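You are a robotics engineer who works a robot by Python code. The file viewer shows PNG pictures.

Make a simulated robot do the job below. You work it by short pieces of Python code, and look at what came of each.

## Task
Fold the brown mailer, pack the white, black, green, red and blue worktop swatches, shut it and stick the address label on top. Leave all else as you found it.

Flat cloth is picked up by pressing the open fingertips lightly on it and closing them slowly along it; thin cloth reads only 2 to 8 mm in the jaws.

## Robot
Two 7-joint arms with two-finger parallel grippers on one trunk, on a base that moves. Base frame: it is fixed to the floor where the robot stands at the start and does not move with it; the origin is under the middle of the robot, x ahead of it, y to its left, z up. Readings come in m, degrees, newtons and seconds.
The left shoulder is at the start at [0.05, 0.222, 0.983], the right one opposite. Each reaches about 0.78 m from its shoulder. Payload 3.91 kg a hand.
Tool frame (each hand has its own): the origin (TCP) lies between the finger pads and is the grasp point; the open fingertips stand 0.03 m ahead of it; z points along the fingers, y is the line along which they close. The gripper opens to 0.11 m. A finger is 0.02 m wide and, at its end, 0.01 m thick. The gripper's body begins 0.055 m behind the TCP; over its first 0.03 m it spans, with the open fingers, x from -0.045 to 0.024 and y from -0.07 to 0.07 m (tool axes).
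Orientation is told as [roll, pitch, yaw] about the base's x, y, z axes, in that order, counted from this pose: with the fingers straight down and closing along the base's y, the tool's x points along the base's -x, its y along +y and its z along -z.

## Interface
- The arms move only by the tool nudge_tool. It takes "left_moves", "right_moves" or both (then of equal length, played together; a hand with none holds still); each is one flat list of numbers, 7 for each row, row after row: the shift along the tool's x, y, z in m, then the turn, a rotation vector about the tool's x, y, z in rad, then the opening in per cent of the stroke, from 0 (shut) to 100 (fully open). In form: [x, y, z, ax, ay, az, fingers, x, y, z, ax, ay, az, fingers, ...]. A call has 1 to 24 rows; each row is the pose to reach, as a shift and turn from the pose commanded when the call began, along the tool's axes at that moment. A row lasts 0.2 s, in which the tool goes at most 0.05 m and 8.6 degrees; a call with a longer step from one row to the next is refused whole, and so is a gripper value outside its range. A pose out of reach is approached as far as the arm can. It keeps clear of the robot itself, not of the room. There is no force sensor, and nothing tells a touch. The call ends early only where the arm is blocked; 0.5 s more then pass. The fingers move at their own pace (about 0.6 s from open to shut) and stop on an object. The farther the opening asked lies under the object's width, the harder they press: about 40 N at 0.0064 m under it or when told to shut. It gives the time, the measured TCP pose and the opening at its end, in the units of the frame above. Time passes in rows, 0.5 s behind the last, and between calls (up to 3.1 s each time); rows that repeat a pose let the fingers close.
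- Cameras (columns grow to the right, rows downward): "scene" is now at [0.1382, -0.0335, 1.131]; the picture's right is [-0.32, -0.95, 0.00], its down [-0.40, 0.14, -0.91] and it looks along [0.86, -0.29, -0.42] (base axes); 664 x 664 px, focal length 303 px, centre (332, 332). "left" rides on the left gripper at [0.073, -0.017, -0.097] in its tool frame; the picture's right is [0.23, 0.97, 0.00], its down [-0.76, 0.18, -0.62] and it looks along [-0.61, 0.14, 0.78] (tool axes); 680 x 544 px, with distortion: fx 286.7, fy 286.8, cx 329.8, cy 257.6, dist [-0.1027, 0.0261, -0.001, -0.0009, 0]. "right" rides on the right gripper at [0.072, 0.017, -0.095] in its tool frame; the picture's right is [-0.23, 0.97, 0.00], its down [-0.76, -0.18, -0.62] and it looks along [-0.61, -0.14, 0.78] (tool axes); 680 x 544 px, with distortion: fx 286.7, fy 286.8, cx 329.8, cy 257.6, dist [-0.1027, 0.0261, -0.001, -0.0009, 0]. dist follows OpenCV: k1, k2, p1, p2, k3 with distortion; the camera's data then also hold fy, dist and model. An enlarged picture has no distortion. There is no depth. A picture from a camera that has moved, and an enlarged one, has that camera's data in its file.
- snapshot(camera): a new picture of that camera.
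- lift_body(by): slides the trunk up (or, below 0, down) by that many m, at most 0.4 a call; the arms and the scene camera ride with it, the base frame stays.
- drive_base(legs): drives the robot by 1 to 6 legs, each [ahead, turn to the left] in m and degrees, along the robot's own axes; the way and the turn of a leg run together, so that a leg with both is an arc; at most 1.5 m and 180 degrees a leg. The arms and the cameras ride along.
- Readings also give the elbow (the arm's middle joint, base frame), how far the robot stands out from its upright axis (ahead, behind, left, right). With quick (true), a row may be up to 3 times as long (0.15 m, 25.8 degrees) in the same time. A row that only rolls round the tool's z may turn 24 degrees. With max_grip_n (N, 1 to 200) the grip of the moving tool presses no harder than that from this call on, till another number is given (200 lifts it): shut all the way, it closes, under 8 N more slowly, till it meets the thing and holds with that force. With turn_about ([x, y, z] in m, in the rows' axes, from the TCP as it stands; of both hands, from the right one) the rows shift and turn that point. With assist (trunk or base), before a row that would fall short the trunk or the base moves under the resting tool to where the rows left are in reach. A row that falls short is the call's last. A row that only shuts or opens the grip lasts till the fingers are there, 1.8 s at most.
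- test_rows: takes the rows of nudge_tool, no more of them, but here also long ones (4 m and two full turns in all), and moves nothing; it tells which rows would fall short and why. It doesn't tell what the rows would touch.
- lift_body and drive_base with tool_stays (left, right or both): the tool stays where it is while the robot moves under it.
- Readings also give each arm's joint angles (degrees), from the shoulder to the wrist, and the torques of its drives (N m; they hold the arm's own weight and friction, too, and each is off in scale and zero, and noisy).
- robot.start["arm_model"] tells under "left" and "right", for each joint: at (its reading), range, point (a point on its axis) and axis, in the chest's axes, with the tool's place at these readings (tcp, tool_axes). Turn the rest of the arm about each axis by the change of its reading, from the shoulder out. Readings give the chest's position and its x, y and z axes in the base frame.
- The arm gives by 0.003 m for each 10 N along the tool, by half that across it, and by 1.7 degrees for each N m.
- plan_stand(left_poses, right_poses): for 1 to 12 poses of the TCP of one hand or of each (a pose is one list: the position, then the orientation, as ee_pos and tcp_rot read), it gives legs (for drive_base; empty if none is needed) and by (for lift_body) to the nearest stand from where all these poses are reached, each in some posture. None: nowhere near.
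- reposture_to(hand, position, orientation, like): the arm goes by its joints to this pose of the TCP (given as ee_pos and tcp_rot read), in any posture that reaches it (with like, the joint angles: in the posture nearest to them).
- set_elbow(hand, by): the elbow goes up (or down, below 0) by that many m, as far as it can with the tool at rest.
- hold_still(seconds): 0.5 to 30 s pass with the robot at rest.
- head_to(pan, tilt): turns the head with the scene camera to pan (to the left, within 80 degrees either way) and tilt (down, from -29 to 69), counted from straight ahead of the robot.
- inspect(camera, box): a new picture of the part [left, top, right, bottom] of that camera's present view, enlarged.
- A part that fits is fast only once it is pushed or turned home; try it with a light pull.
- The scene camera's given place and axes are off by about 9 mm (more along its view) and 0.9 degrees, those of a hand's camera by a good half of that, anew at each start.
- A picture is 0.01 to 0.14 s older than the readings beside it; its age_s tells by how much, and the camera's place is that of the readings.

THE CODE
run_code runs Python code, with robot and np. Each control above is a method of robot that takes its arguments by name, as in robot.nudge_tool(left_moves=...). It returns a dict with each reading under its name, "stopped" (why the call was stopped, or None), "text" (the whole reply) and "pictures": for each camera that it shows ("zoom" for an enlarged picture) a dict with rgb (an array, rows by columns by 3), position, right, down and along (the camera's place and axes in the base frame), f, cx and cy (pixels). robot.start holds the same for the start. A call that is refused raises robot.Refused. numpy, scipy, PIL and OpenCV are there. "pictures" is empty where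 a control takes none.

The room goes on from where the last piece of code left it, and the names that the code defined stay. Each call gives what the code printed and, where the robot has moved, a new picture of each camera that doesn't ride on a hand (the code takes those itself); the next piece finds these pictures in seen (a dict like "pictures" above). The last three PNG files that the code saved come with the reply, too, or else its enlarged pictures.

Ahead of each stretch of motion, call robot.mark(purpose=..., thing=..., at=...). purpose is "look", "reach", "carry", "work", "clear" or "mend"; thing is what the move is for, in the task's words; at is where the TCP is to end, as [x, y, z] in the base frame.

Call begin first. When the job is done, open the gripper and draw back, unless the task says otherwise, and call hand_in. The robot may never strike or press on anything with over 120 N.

Request:
begin()

```text
The code runs in /workdir/runs/start0.
time_s: 0.0
left_ee_pos: [0.4011, -0.0486, 1.1058]
left_tcp_rot: [0.0, 0.0, 0.3]
left_grip_width: 0.1099
left_joint angles: [127.4, -4.4, -81.3, 52.7, -61.2, 115.2, -113.3]
left_joint torques: [11.53, 3.5, 3.58, -1.99, 0.06, -0.05, 0.01]
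left_elbow: [0.2837, 0.1792, 1.1663]
right_ee_pos: [0.2798, -0.2919, 1.1343]
right_tcp_rot: [-0.1, -0.1, -0.1]
right_grip_width: 0.1099
right_joint angles: [-0.9, 131.4, 43.7, 97.4, -37.6, 114.7, -142.7]
right_joint torques: [4.09, 6.54, 2.95, -3.91, 0.16, -0.06, 0.06]
right_elbow: [0.0692, -0.4407, 1.1901]
trunk travel left (down, up): [-0.225, 0.257]
robot x, y, heading: [0.0005, -0.0016, -0.1]
stands out: [0.446, 0.293, 0.293, 0.511]
chest position: [0.0, 0.0002, 0.9824]
chest axes: [[1.0, 0.0, 0.0], [0.0, 1.0, 0.0], [0.0, 0.0, 1.0]]
head pan, tilt: [-18.8, 24.8]
at 0 s; pictures: scene
```

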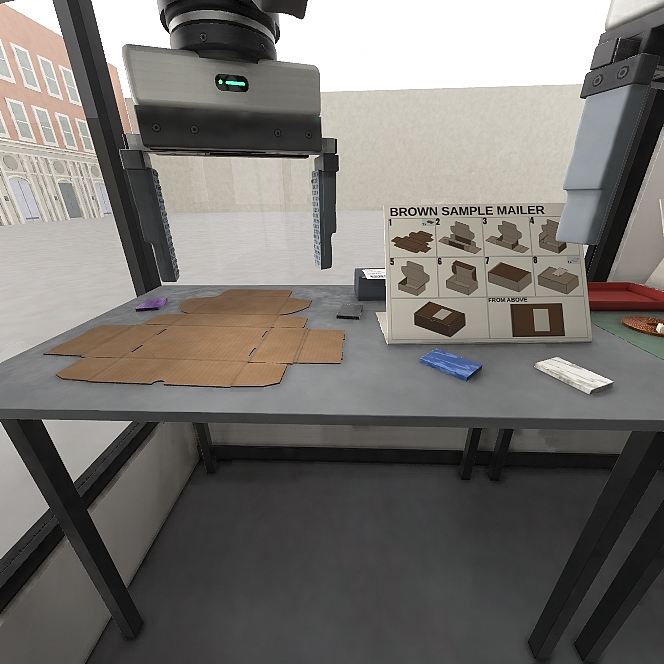

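```python
from PIL import Image
import cv2, json
print(robot.start.keys())
print({k:v for k,v in robot.start['pictures']['scene'].items() if k!='rgb'})
def save(p,name):
    Image.fromarray(p['rgb']).save(name)
r=robot.inspect(camera='scene',box=[375,190,605,350]); z=r['pictures']['zoom']; save(z,'card.png'); print(z['rgb'].shape, {k:v for k,v in z.items() if k!='rgb'})
r=robot.inspect(camera='scene',box=[30,230,370,420]); z=r['pictures']['zoom']; save(z,'blank.png')
print(robot.start['arm_model'])
```

```text
dict_keys(['stopped', 'text', 'time_s', 'left_ee_pos', 'left_tcp_rot', 'left_grip_width', 'left_joint angles', 'left_joint torques', 'left_elbow', 'right_ee_pos', 'right_tcp_rot', 'right_grip_width', 'right_joint angles', 'right_joint torques', 'right_elbow', 'trunk travel left (down, up)', 'robot x, y, heading', 'stands out', 'chest position', 'chest axes', 'head pan, tilt', 'pictures', 'arm_model'])
{'position': array([ 0.1382, -0.0335,  1.131 ]), 'right': array([-0.3229, -0.9464,  0.    ]), 'down': array([-0.3975,  0.1356, -0.9075]), 'along': array([ 0.8589, -0.2931, -0.42  ]), 'f': 303.1, 'cx': 332.0, 'cy': 332.0, 'age_s': 0.044}
(664, 664, 3) {'position': array([ 0.1382, -0.0335,  1.131 ]), 'right': array([-0.3229, -0.9464,  0.    ]), 'down': array([-0.3975,  0.1356, -0.9075]), 'along': array([ 0.8589, -0.2931, -0.42  ]), 'f': 875.0, 'cx': -124.1, 'cy': 511.0, 'age_s': 0.044}
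{'left': {'at': [127.36, -4.36, -81.31, 52.74, -61.15, 115.16, -113.29], 'range': [[-66.0, 170.0], [-23.0, 147.0], [-147.0, 147.0], [2.0, 144.0], [-164.0, 164.0], [-115.0, 115.0], [-172.0, 172.0]], 'point': [[0.05, 0.1578, 0.0], [0.05, 0.2222, 0.0], [0.1208, 0.2154, 0.054], [0.2828, 0.1799, 0.1816], [0.3304, 0.1141, 0.2295], [0.4008, -0.0486, 0.3129], [0.4008, -0.0486, 0.2579]], 'axis': [[0.0, -1.0, 0.0], [-0.6068, 0.0, 0.7948], [-0.7925, 0.0761, -0.6051], [0.5908, -0.1506, -0.7927], [-0.3593, 0.8305, -0.4256], [0.9178, 0.3971, -0.0001], [-0.0001, 0.0005, 1.0]], 'slides': [False, False, False, False, False, False, False], 'tcp': [0.4008, -0.0487, 0.1229], 'tool_axes': [[-1.0, -0.0019, -0.0001], [-0.0019, 1.0, -0.0005], [0.0001, -0.0005, -1.0]]}, 'right': {'at': [-0.94, 131.35, 43.72, 97.36, -37.58, 114.68, -142.75], 'range': [[-66.0, 170.0], [-23.0, 147.0], [-147.0, 147.0], [2.0, 144.0], [-164.0, 164.0], [-115.0, 115.0], [-172.0, 172.0]], 'point': [[0.05, -0.1578, 0.0], [0.05, -0.2222, 0.0], [0.051, -0.2893, 0.059], [0.0679, -0.4365, 0.2067], [0.1366, -0.3996, 0.2597], [0.2784, -0.2921, 0.3415], [0.2784, -0.2921, 0.2865]], 'axis': [[0.0, -1.0, 0.0], [-0.9999, 0.0, 0.0164], [0.0109, -0.7507, 0.6606], [-0.6821, 0.4775, 0.5538], [0.7238, 0.549, 0.4181], [-0.6042, 0.7968, -0.0003], [0.0006, 0.0002, -1.0]], 'slides': [False, False, False, False, False, False, False], 'tcp': [0.2785, -0.2921, 0.1515], 'tool_axes': [[-1.0, 0.0014, -0.0006], [0.0014, 1.0, 0.0002], [0.0006, 0.0002, -1.0]]}}
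at 0 s; pictures: card.png, blank.png
```

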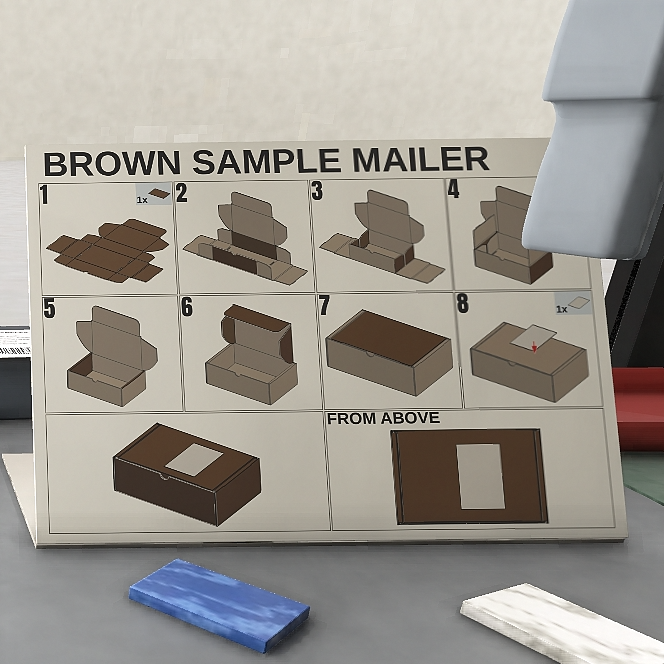

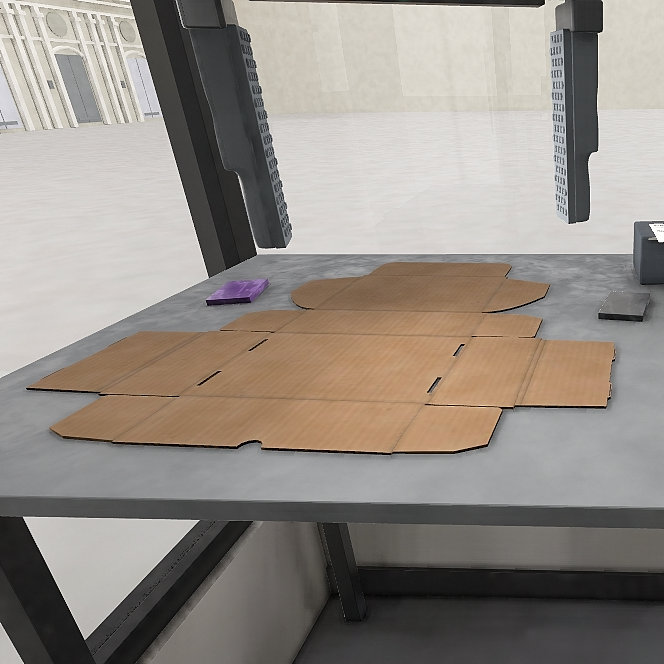

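```python
r=robot.inspect(camera='scene',box=[385,212,495,298]); z=r['pictures']['zoom']; save(z,'card1.png')
r=robot.inspect(camera='scene',box=[480,212,590,298]); z=r['pictures']['zoom']; save(z,'card2.png')
L0=robot.snapshot(camera='left')['pictures']['left']; R0=robot.snapshot(camera='right')['pictures']['right']
Image.fromarray(np.hstack([L0['rgb'],R0['rgb']])).save('hands.png')
print({k:v for k,v in L0.items() if k!='rgb'})
print({k:v for k,v in R0.items() if k!='rgb'})
```

```text
{'position': array([ 0.3269, -0.0672,  1.203 ]), 'right': array([-0.2291,  0.9734, -0.001 ]), 'down': array([0.7605, 0.1796, 0.624 ]), 'along': array([ 0.6076,  0.1422, -0.7814]), 'f': 286.7, 'cx': 329.8, 'cy': 257.6, 'fy': 286.8, 'dist': array([-0.1027,  0.0261, -0.001 , -0.0009,  0.    ]), 'model': 'radial', 'age_s': 0.038}
{'position': array([ 0.2081, -0.2752,  1.2298]), 'right': array([2.302e-01, 9.731e-01, 3.000e-04]), 'down': array([ 0.7606, -0.1801,  0.6239]), 'along': array([ 0.6071, -0.1434, -0.7816]), 'f': 286.7, 'cx': 329.8, 'cy': 257.6, 'fy': 286.8, 'dist': array([-0.1027,  0.0261, -0.001 , -0.0009,  0.    ]), 'model': 'radial', 'age_s': 0.054}
at 0 s; pictures: card1.png, card2.png, hands.png
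```

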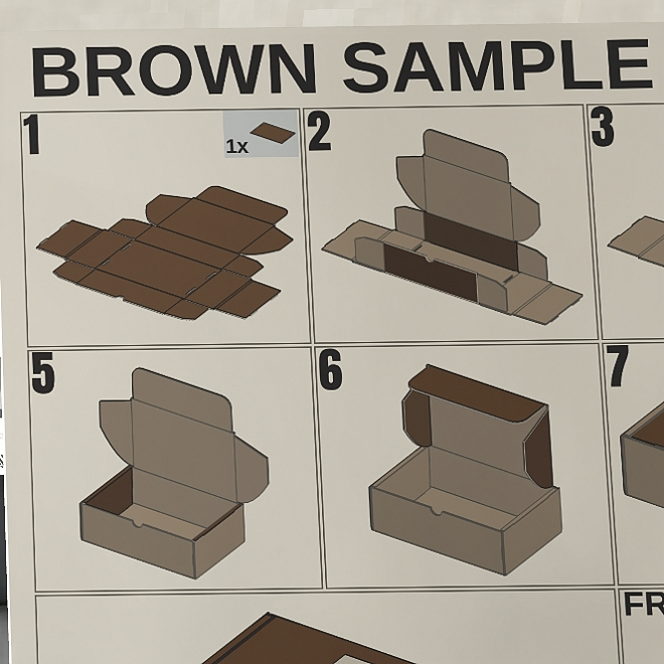

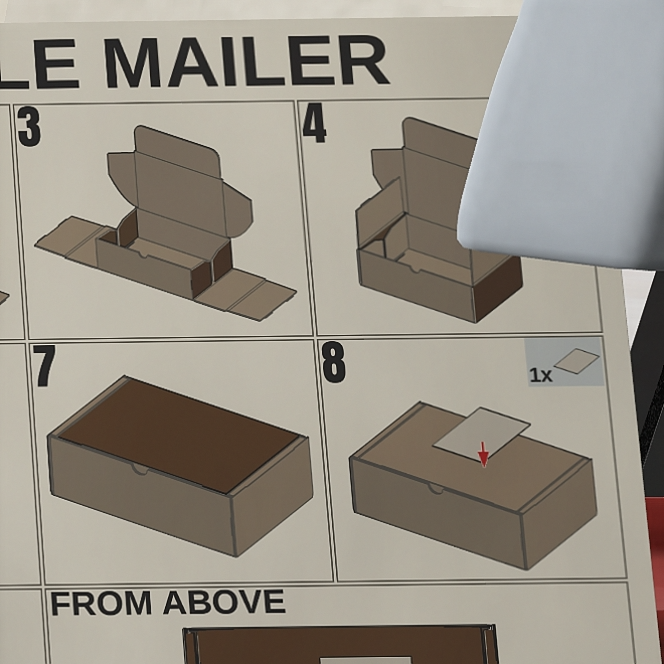

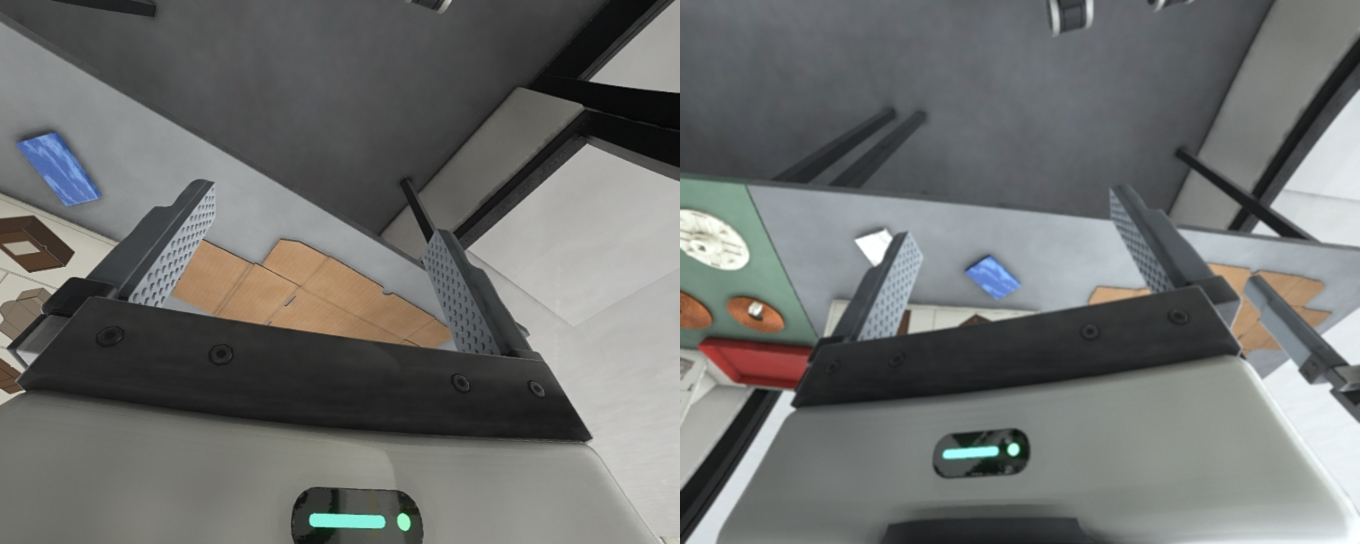

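```python
np.set_printoptions(precision=4,suppress=True,linewidth=160)
S0=robot.start['pictures']['scene']
def ray(p,u,v):
    if 'dist' in p and p.get('dist') is not None and np.any(p['dist']):
        K=np.array([[p['f'],0,p['cx']],[0,p.get('fy',p['f']),p['cy']],[0,0,1]])
        x,y=cv2.undistortPointsIter(np.array([[[u,v]]],float),K,np.array(p['dist']),None,None,(3,100,1e-9))[0,0]
    else:
        x=(u-p['cx'])/p['f']; y=(v-p['cy'])/p.get('fy',p['f'])
    d=x*np.array(p['right'])+y*np.array(p['down'])+np.array(p['along'])
    return np.array(p['position']),d/np.linalg.norm(d)
def onz(p,u,v,z):
    o,d=ray(p,u,v); return o+d*(z-o[2])/d[2]
def proj(p,P):
    P=np.atleast_2d(P)-p['position']
    c=np.stack([P@p['right'],P@p['down'],P@p['along']],1)
    x=c[:,0]/c[:,2]; y=c[:,1]/c[:,2]
    if 'dist' in p and p.get('dist') is not None:
        k1,k2,p1,p2,k3=p['dist']; r2=x*x+y*y; g=1+k1*r2+k2*r2*r2+k3*r2**3
        x,y=x*g+2*p1*x*y+p2*(r2+2*x*x), y*g+p1*(r2+2*y*y)+2*p2*x*y
    return np.stack([p['f']*x+p['cx'],p.get('fy',p['f'])*y+p['cy']],1)
def tri(obs):
    A=np.zeros((3,3));b=np.zeros(3);rs=[]
    for p,u,v in obs:
        o,d=ray(p,u,v);M=np.eye(3)-np.outer(d,d);A+=M;b+=M@o;rs.append((o,M))
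    X=np.linalg.solve(A,b);return X,[round(float(np.linalg.norm(M@(X-o))),4) for o,M in rs]
print(tri([(S0,450,364),(L0,58,167),(R0,993-680,276)]))
print(tri([(S0,158,381),(L0,388,294)]))
print(tri([(S0,253,351),(L0,290,301)]))
r=robot.inspect(camera='scene',box=[300,240,420,340]); z=r['pictures']['zoom']; save(z,'a.png')
r=robot.inspect(camera='scene',box=[544,240,664,400]); z=r['pictures']['zoom']; save(z,'b.png')
```

```text
(array([ 0.5276, -0.3876,  0.8525]), [0.0105, 0.0049, 0.0078])
(array([0.6826, 0.1237, 0.8198]), [0.007, 0.007])
(array([ 0.7541, -0.0535,  0.8128]), [0.0056, 0.0056])
at 0 s; pictures: a.png, b.png
```

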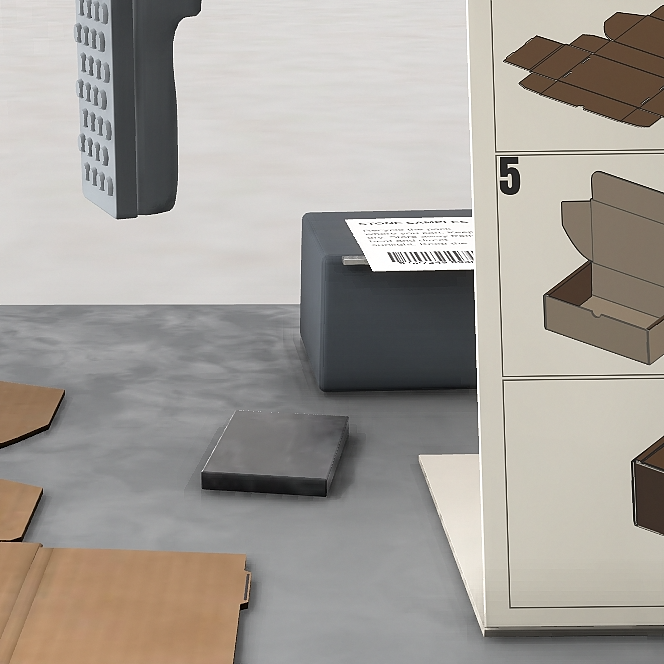

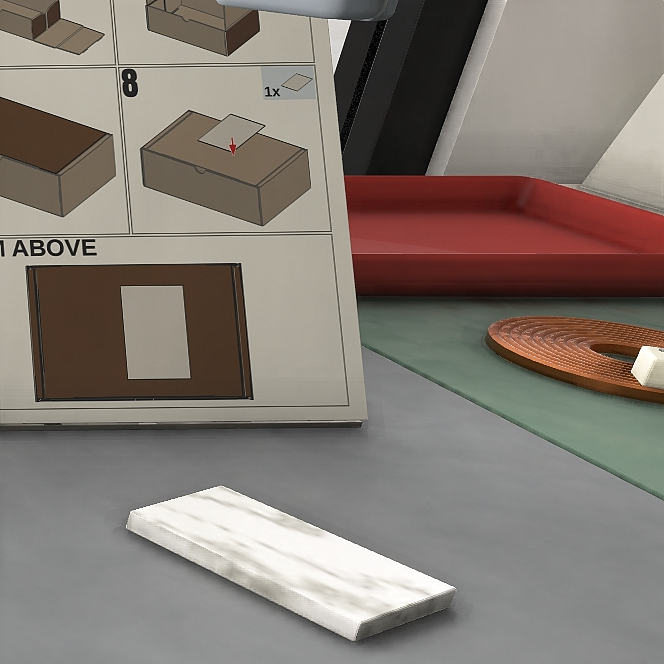

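```python
for n,(u,v) in dict(fl=(0,408),fr=(664,421),bl=(133,286),br=(355,287),notch=(158,381),cardL=(387,343),cardR=(592,341),white=(573,374),blue=(450,364),black=(350,312),purple=(152,304),disp=(358,300),lefte=(0,372)).items():
    print(n,onz(S0,u,v,0.83))
robot.mark(purpose='look',thing='table with mailer and swatches',at=[0.40,-0.05,1.33])
r=robot.lift_body(by=0.22); print(r['text'])
```

```text
fl [0.6555 0.3279 0.83  ]
fr [ 0.3085 -0.5991  0.83  ]
bl [1.3445 0.2946 0.83  ]
br [ 1.0809 -0.4398  0.83  ]
notch [0.6587 0.111  0.83  ]
cardL [ 0.6605 -0.3391  0.83  ]
cardR [ 0.5221 -0.7749  0.83  ]
white [ 0.4399 -0.5998  0.83  ]
blue [ 0.5416 -0.4112  0.83  ]
black [ 0.862  -0.3329  0.83  ]
purple [1.1118 0.1961 0.83  ]
disp [ 0.9489 -0.3943  0.83  ]
lefte [0.7851 0.3911 0.83  ]
time_s: 3.3
left_ee_pos: [0.4016, -0.049, 1.3236]
left_tcp_rot: [0.0, 0.0, 0.3]
left_grip_width: 0.1099
left_joint angles: [127.4, -4.3, -81.4, 52.9, -61.0, 115.1, -113.2]
left_joint torques: [11.88, 2.97, 4.09, -2.6, 0.08, 0.08, -0.02]
left_elbow: [0.283, 0.1782, 1.3846]
right_ee_pos: [0.2797, -0.2925, 1.3534]
right_tcp_rot: [-0.1, -0.1, -0.1]
right_grip_width: 0.1099
right_joint angles: [-0.9, 131.4, 43.7, 97.3, -37.6, 114.7, -142.8]
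right_joint torques: [4.1, 7.06, 3.25, -4.26, 0.25, 0.03, 0.02]
right_elbow: [0.068, -0.435, 1.411]
trunk travel left (down, up): [-0.445, 0.037]
robot x, y, heading: [0.0005, -0.0016, -0.1]
stands out: [0.446, 0.293, 0.293, 0.511]
chest position: [-0.0005, -0.0005, 1.2018]
chest axes: [[1.0, 0.0, 0.0], [0.0, 1.0, 0.0], [0.0, 0.0, 1.0]]
head pan, tilt: [-18.8, 24.8]
at 3 s; pictures: scene
```

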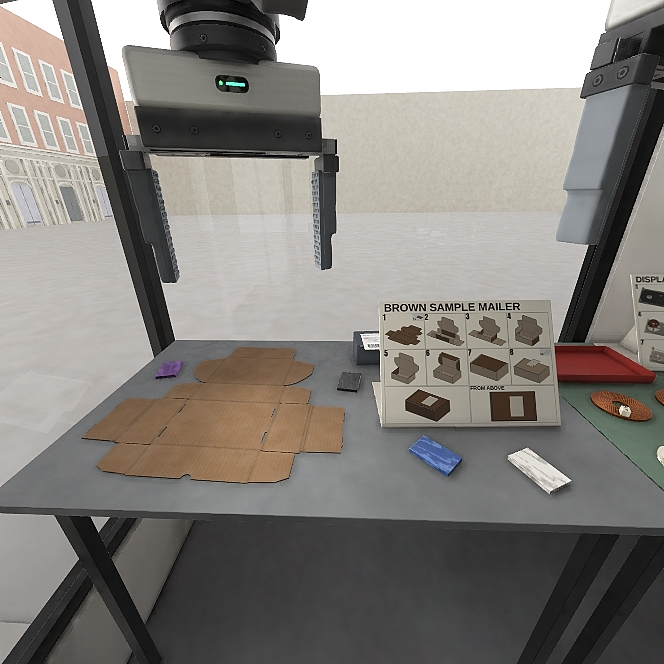

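```python
S1=seen['scene']
print({k:v for k,v in S1.items() if k!='rgb'})
r=robot.inspect(camera='scene',box=[70,280,360,570]); Z1=r['pictures']['zoom']; save(Z1,'a.png')
r=robot.inspect(camera='scene',box=[330,270,664,520]); z=r['pictures']['zoom']; save(z,'b.png')
L1=robot.snapshot(camera='left')['pictures']['left']; R1=robot.snapshot(camera='right')['pictures']['right']
Image.fromarray(np.hstack([L1['rgb'],R1['rgb']])).save('hands.png')
print(tri([(S0,158,381),(S1,187,476)]))
print(tri([(S0,450,364),(S1,435,455)]))
print(tri([(S0,387,343),(S1,381,427)]))
print(tri([(S0,592,341),(S1,561,426)]))
print(tri([(S0,384,205),(S1,379,301)]))
print(tri([(S0,44,354),(S1,81,438)]))
```

```text
{'position': array([ 0.1382, -0.0335,  1.3503]), 'right': array([-0.3229, -0.9464,  0.    ]), 'down': array([-0.3976,  0.1357, -0.9075]), 'along': array([ 0.8589, -0.2931, -0.4201]), 'f': 303.1, 'cx': 332.0, 'cy': 332.0, 'age_s': 0.055}
(array([0.6196, 0.0988, 0.8528]), [0.0014, 0.0014])
(array([ 0.5117, -0.3862,  0.8512]), [0.0021, 0.0021])
(array([ 0.6208, -0.3175,  0.8525]), [0.0013, 0.0013])
(array([ 0.4873, -0.7135,  0.8555]), [0.0027, 0.0027])
(array([ 0.776 , -0.3722,  1.1049]), [0.0017, 0.0017])
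(array([0.826 , 0.3402, 0.8369]), [0.001, 0.001])
at 3 s; pictures: a.png, b.png, hands.png
```

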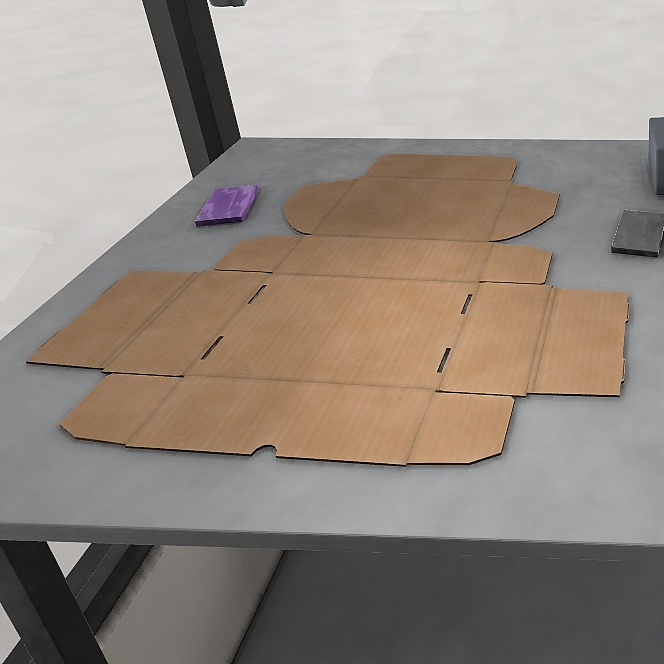

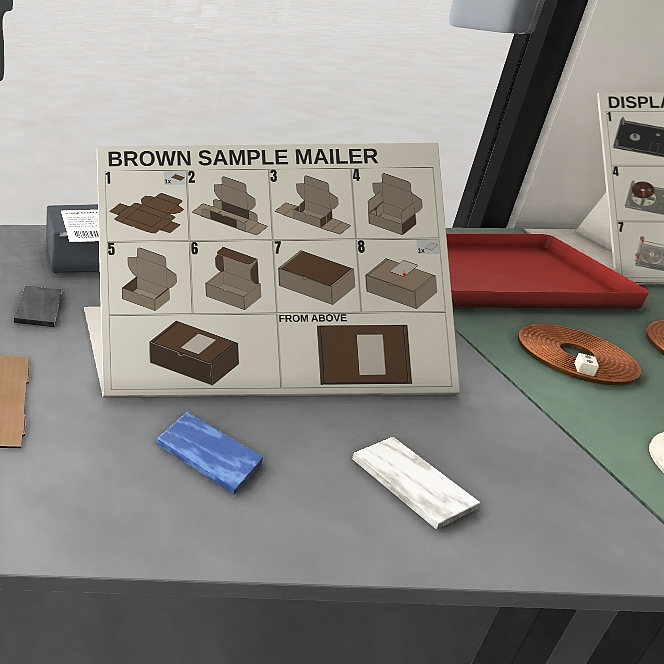

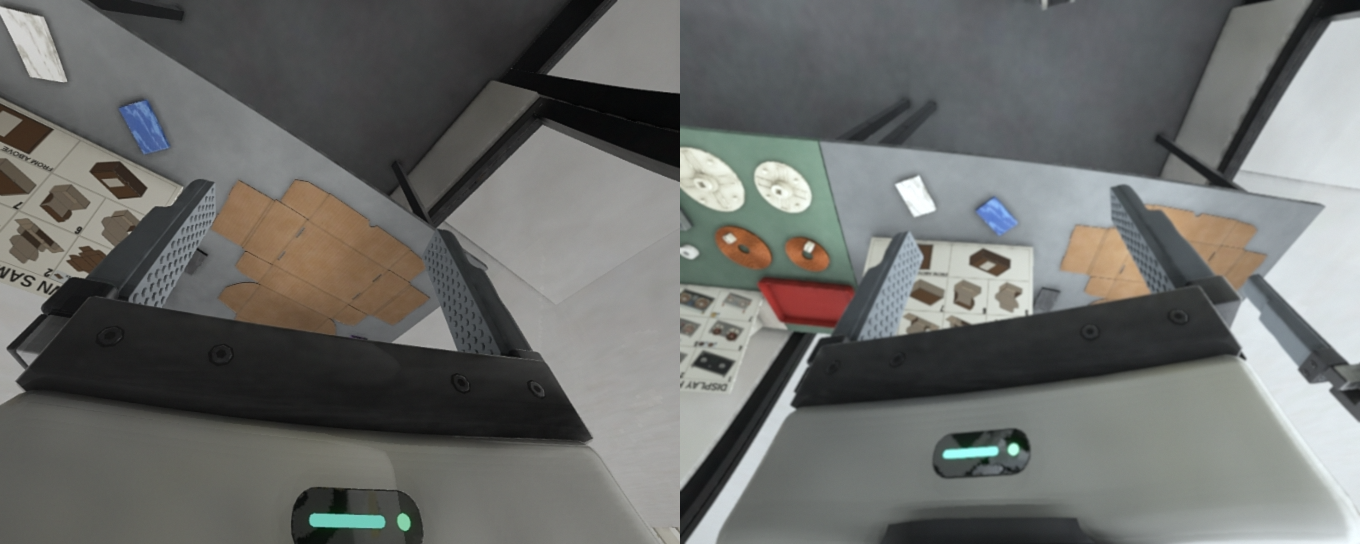

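```python
ZT=0.85
def ortho(p,c,yaw,w,h,res,z):
    # view from above: up = heading yaw, centre c
    a=np.radians(yaw); f=np.array([np.cos(a),np.sin(a),0]); l=np.array([-np.sin(a),np.cos(a),0])
    W=int(w/res);H=int(h/res)
    uu,vv=np.meshgrid(np.arange(W),np.arange(H))
    P=np.array([c[0],c[1],z])+((H/2-vv)*res)[...,None]*f+((W/2-uu)*res)[...,None]*l
    q=proj(p,P.reshape(-1,3)).reshape(H,W,2).astype(np.float32)
    return cv2.remap(p['rgb'],q[...,0],q[...,1],cv2.INTER_CUBIC)
Image.fromarray(ortho(Z1,[0.80,0.03],-20,0.8,0.8,0.001,ZT)).save('a.png')
for n,(u,v) in dict(fl=(0,507),fr=(664,527),bl=(169,341),br=(353,342),le=(80,420)).items():
    print(n,onz(S1,u,v,ZT))
for n,(u,v) in dict(legfoot=(131,636),legfoot2=(541,655),bleg=(211,471),wall1=(85,664),wall2=(199,478),back1=(218,460),back2=(600,470)).items():
    print(n,onz(S0,u,v,0))
```

```text
fl [0.6591 0.4021 0.85  ]
fr [ 0.2625 -0.6526  0.85  ]
bl [1.2805 0.2126 0.85  ]
br [ 1.0536 -0.4272  0.85  ]
le [0.8788 0.3567 0.85  ]
legfoot [0.7116 0.3665 0.    ]
legfoot2 [ 0.3116 -0.6868  0.    ]
bleg [1.2277 0.1652 0.    ]
wall1 [0.6874 0.4677 0.    ]
wall2 [1.2058 0.2139 0.    ]
back1 [1.2822 0.1356 0.    ]
back2 [ 0.6709 -1.4835  0.    ]
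at 3 s; pictures: a.png
```

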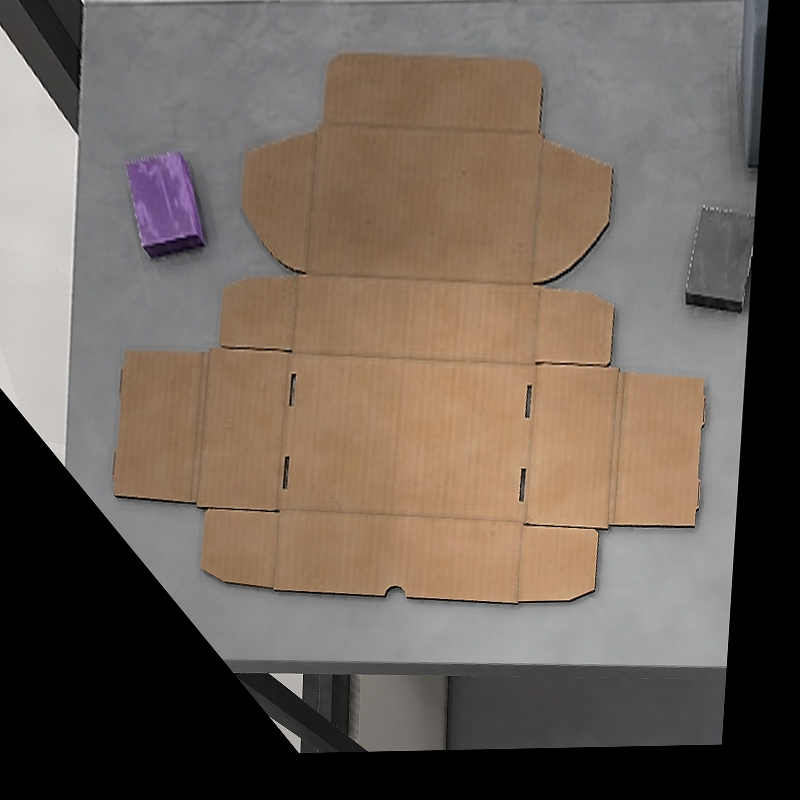

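```python
r=robot.inspect(camera='scene',box=[240,385,350,495]); z=r['pictures']['zoom']; save(z,'a.png')
r=robot.inspect(camera='scene',box=[75,385,185,495]); z=r['pictures']['zoom']; save(z,'b.png')
r=robot.inspect(camera='scene',box=[190,320,320,420]); z=r['pictures']['zoom']; save(z,'c.png')
for P in ([0.78,0.03,0.9],[0.9,-0.02,0.9],[1.05,-0.08,0.9]):
    r=robot.plan_stand(left_poses=[[P[0]+0.04,P[1]+0.1,P[2],0,0,-20]],right_poses=[[P[0]-0.04,P[1]-0.1,P[2],0,0,-20]])
    print(r['text'])
```

```text
legs: [[0.0, -14.0], [0.3092, 0.0], [0.0, 14.0]]
by: -0.1
legs: [[0.375, 0.0], [0.0, -15.0]]
by: -0.1
legs: None
by: None
at 3 s; pictures: scene, a.png, b.png, c.png
```

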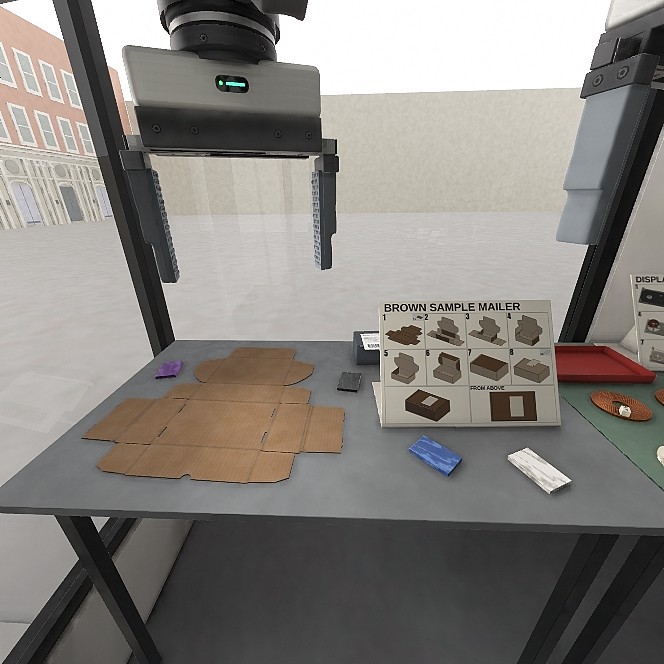

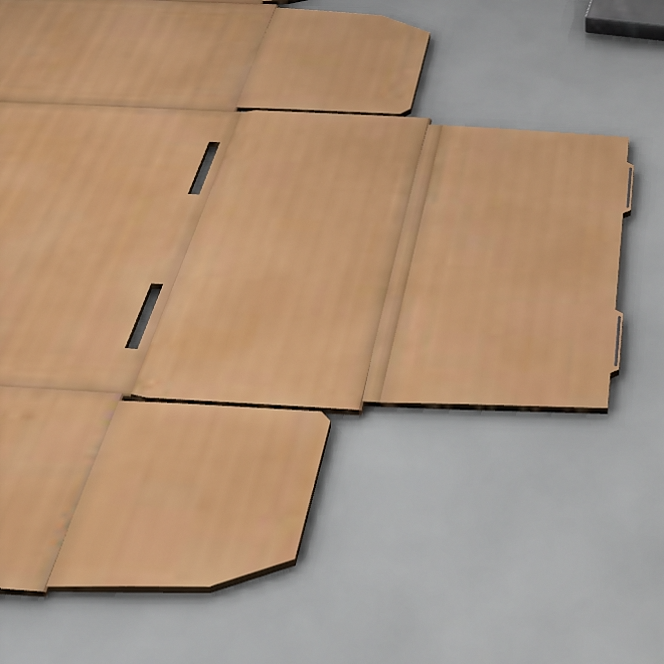

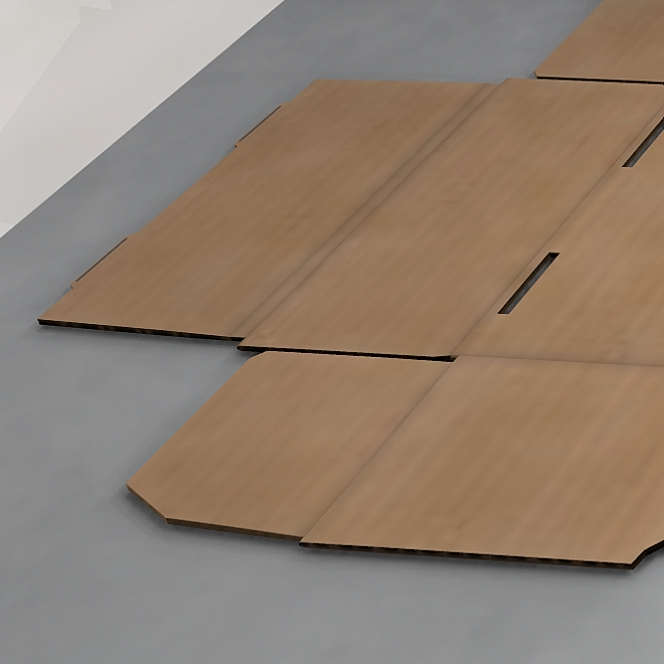

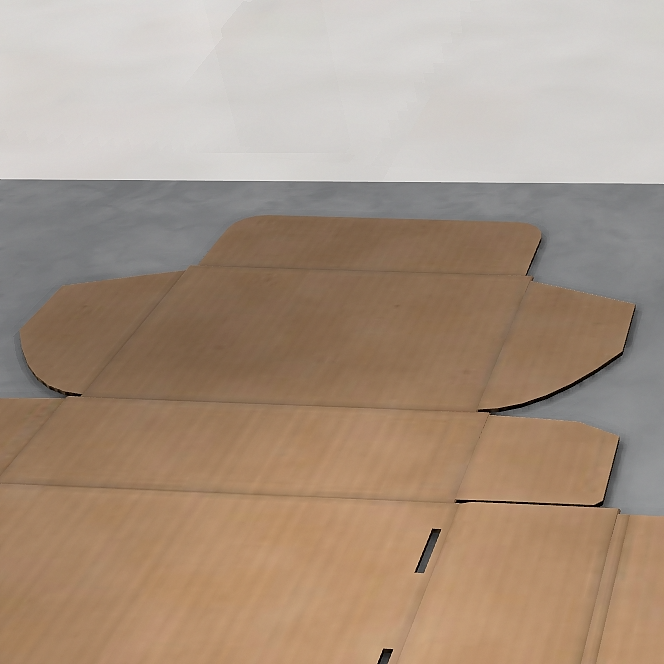

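```python
from scipy.spatial.transform import Rotation as Ro
nT=np.array([0.936,-0.352]); lT=np.array([0.352,0.936])
def legs_end(legs,x=0,y=0,h=0):
    for d,t in legs:
        a=np.radians(h); b=np.radians(t)
        if abs(b)<1e-9: x+=d*np.cos(a); y+=d*np.sin(a)
        else:
            c=2*d/b*np.sin(b/2); x+=c*np.cos(a+b/2); y+=c*np.sin(a+b/2)
        h+=t
    return x,y,h
for n_ in (0.85,0.88,0.91,0.94,0.97):
  for l_ in (0.25,0.30):
    c=n_*nT+l_*lT
    a=c+0.2*lT; b=c-0.2*lT
    r=robot.plan_stand(left_poses=[[a[0],a[1],0.9,0,0,-20]],right_poses=[[b[0],b[1],0.9,0,0,-20]])
    if r['legs'] is None: print(n_,l_,None); continue
    x,y,h=legs_end(r['legs']); print(n_,l_,'n %.3f l %.3f h %.0f'%(np.dot([x,y],nT),np.dot([x,y],lT),h),r['by'])
print(onz(R0,390,18,0.05),onz(R0,490,3,0.05),onz(L0,430,3,0.05))
```

```text
0.85 0.25 n 0.351 l 0.132 h -15 -0.1
0.85 0.3 n 0.351 l 0.132 h -15 -0.1
0.88 0.25 n 0.351 l 0.132 h -15 -0.1
0.88 0.3 n 0.342 l 0.369 h -15 -0.1
0.91 0.25 n 0.351 l 0.132 h -15 -0.1
0.91 0.3 n 0.342 l 0.369 h -15 -0.1
0.94 0.25 None
0.94 0.3 None
0.97 0.25 None
0.97 0.3 None
[ 0.1893 -0.066   0.05  ] [0.2151 0.2603 0.05  ] [0.1504 0.2161 0.05  ]
at 3 s; pictures: scene
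```

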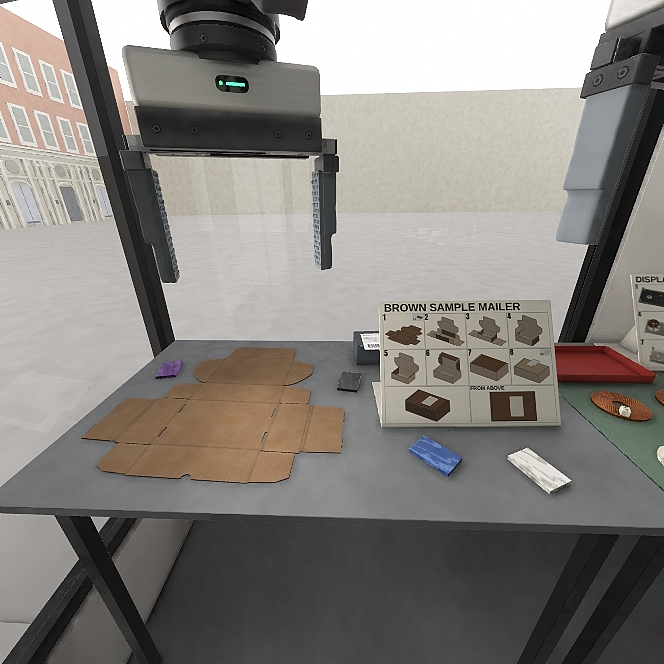

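```python
from scipy.optimize import least_squares, fsolve
tgt=0.32*nT+0.26*lT
def f(v):
    x,y,h=legs_end([[0,v[0]],[v[1],-23-v[0]+0.1]],0.0005,-0.0016,-0.1); return [x-tgt[0],y-tgt[1]]
# turn, straight, closing arc
def g(v):
    x,y,h=legs_end([[0.06,v[0]],[v[1],0],[0.08,-22.9-v[0]]],0.0005,-0.0016,-0.1); return [x-tgt[0],y-tgt[1]]
v=fsolve(g,[25,0.3]); print(tgt,v)
legs=[[0.06,v[0]],[v[1],0],[0.08,-22.9-v[0]]]
robot.mark(purpose='reach',thing='brown mailer',at=[0.74,-0.07,1.32])
r=robot.drive_base(legs=[[float(a),float(b)] for a,b in legs]); print(r['text'])
robot.mark(purpose='look',thing='brown mailer',at=[0.74,-0.07,1.32])
r=robot.head_to(pan=0,tilt=52); print(r['text'])
```

```text
[0.391  0.1307] [25.0016  0.2808]
time_s: 8.9
left_ee_pos: [0.7433, -0.0616, 1.3267]
left_tcp_rot: [-0.1, 0.1, -22.2]
left_grip_width: 0.1099
left_joint angles: [127.4, -4.4, -81.3, 52.6, -61.1, 115.2, -113.4]
left_joint torques: [11.25, 3.89, 3.64, -1.81, 0.11, -0.05, 0.06]
left_elbow: [0.7202, 0.1946, 1.3843]
right_ee_pos: [0.5365, -0.2409, 1.354]
right_tcp_rot: [0.0, 0.0, -22.4]
right_grip_width: 0.1099
right_joint angles: [-0.9, 131.3, 43.7, 97.3, -37.6, 114.8, -142.8]
right_joint torques: [3.69, 6.92, 3.03, -4.01, 0.16, -0.05, 0.04]
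right_elbow: [0.2884, -0.2963, 1.4099]
trunk travel left (down, up): [-0.444, 0.038]
robot x, y, heading: [0.3872, 0.1373, -22.4]
stands out: [0.446, 0.293, 0.293, 0.511]
chest position: [0.3894, 0.1352, 1.2014]
chest axes: [[0.9253, -0.3792, -0.0001], [0.3792, 0.9253, 0.0], [0.0001, 0.0, 1.0]]
head pan, tilt: [-18.8, 24.8]
time_s: 10.2
left_ee_pos: [0.7432, -0.0617, 1.3269]
left_tcp_rot: [-0.1, 0.1, -22.2]
left_grip_width: 0.1099
left_joint angles: [127.4, -4.4, -81.3, 52.6, -61.1, 115.2, -113.4]
left_joint torques: [11.49, 3.28, 3.76, -2.36, 0.06, -0.07, 0.01]
left_elbow: [0.7204, 0.1957, 1.3863]
right_ee_pos: [0.5364, -0.2409, 1.3541]
right_tcp_rot: [0.0, 0.0, -22.4]
right_grip_width: 0.1099
right_joint angles: [-0.9, 131.3, 43.7, 97.3, -37.6, 114.8, -142.8]
right_joint torques: [4.23, 6.4, 3.09, -3.93, 0.18, -0.06, 0.06]
right_elbow: [0.2884, -0.2963, 1.4099]
trunk travel left (down, up): [-0.444, 0.038]
robot x, y, heading: [0.3873, 0.1372, -22.4]
stands out: [0.446, 0.293, 0.293, 0.511]
chest position: [0.3894, 0.1352, 1.2014]
chest axes: [[0.9252, -0.3795, 0.0], [0.3795, 0.9252, 0.0], [0.0, 0.0, 1.0]]
head pan, tilt: [0.0, 52.0]
at 10 s; pictures: scene
```

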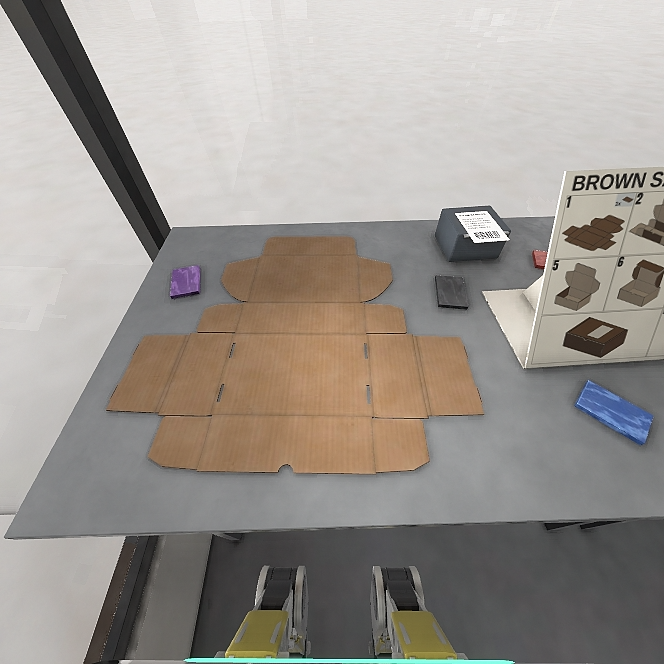

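```python
S2=seen['scene']
L2=robot.snapshot(camera='left')['pictures']['left']; R2=robot.snapshot(camera='right')['pictures']['right']
Image.fromarray(np.hstack([L2['rgb'],R2['rgb']])).save('hands.png')
r=robot.inspect(camera='scene',box=[425,185,555,315]); Zl=r['pictures']['zoom']; save(Zl,'a.png')
r=robot.inspect(camera='scene',box=[95,160,495,560]); Z2=r['pictures']['zoom']; save(Z2,'b.png')
print({k:v for k,v in S2.items() if k!='rgb'})
```

```text
{'position': array([0.5037, 0.0882, 1.3053]), 'right': array([-0.3799, -0.925 ,  0.    ]), 'down': array([-0.7291,  0.2995, -0.6154]), 'along': array([ 0.5692, -0.2338, -0.7882]), 'f': 303.1, 'cx': 332.0, 'cy': 332.0, 'age_s': 0.024}
at 10 s; pictures: hands.png, a.png, b.png
```

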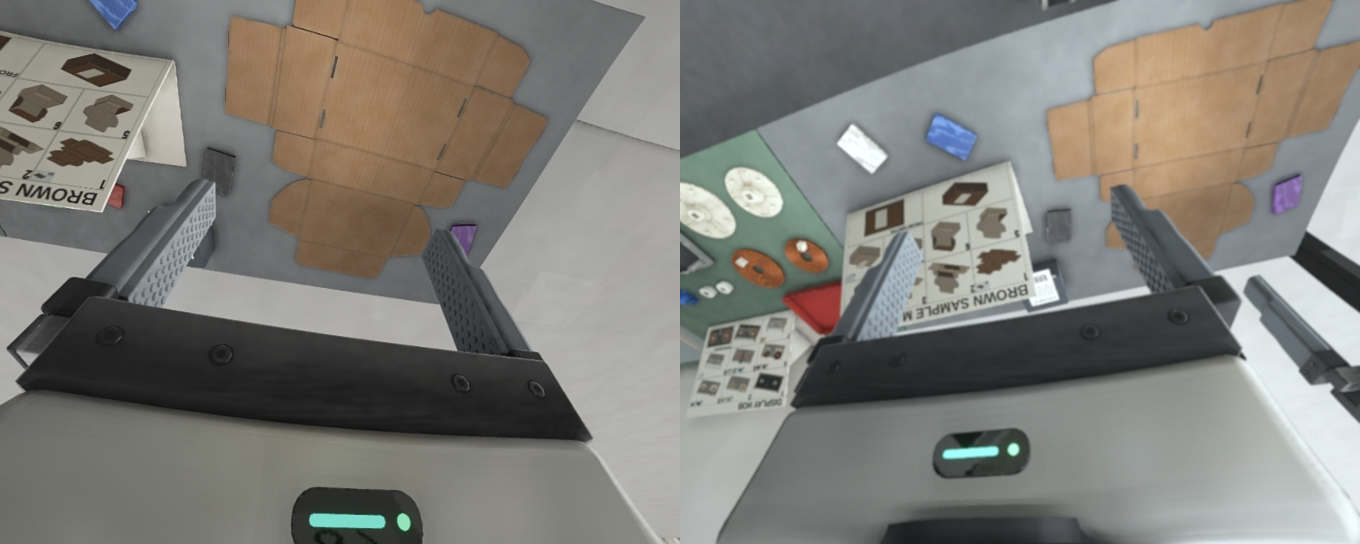

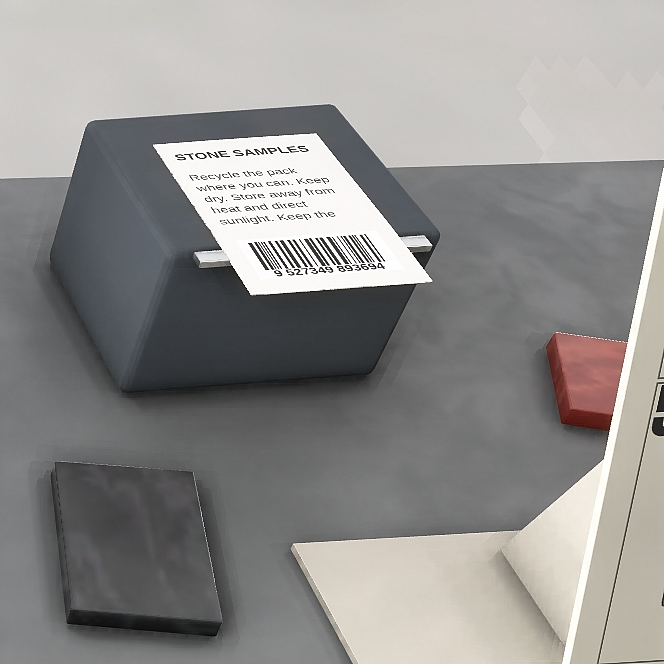

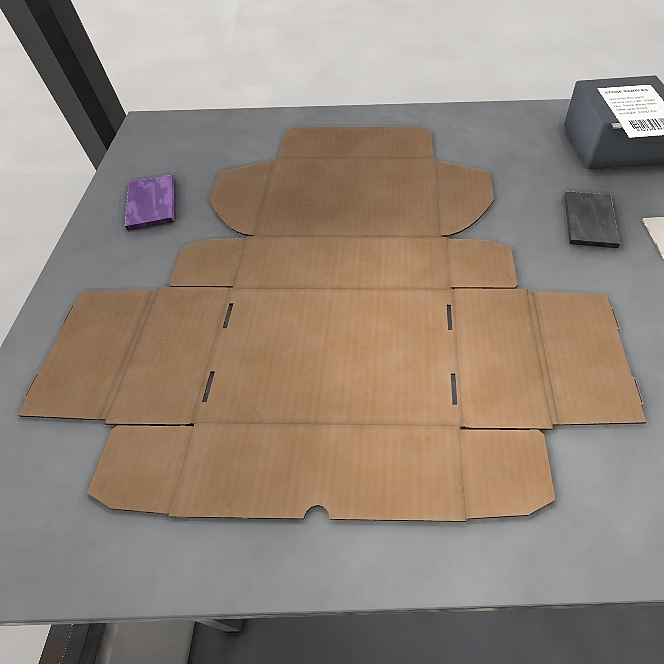

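```python
ZL2=robot.inspect(camera='left',box=[215,0,560,280])['pictures']['zoom']
ZR2=robot.inspect(camera='right',box=[350,0,680,265])['pictures']['zoom']
print(ZL2['rgb'].shape,{k:v for k,v in ZL2.items() if k!='rgb'})
c0=[0.80,0.03]
O=[ortho(p,c0,-23,0.66,0.62,0.00066,0.853) for p in (Z2,ZL2,ZR2)]
for o,n in zip(O,'abc'): Image.fromarray(o).save(n+'.png')
```

```text
(545, 680, 3) {'position': array([ 0.668 , -0.0506,  1.4228]), 'right': array([0.1573, 0.9875, 0.0009]), 'down': array([ 0.772 , -0.1235,  0.6234]), 'along': array([ 0.6158, -0.0974, -0.782 ]), 'f': 505.0, 'cx': 223.9, 'cy': 502.6, 'age_s': 0.052}
at 10 s; pictures: a.png, b.png, c.png
```

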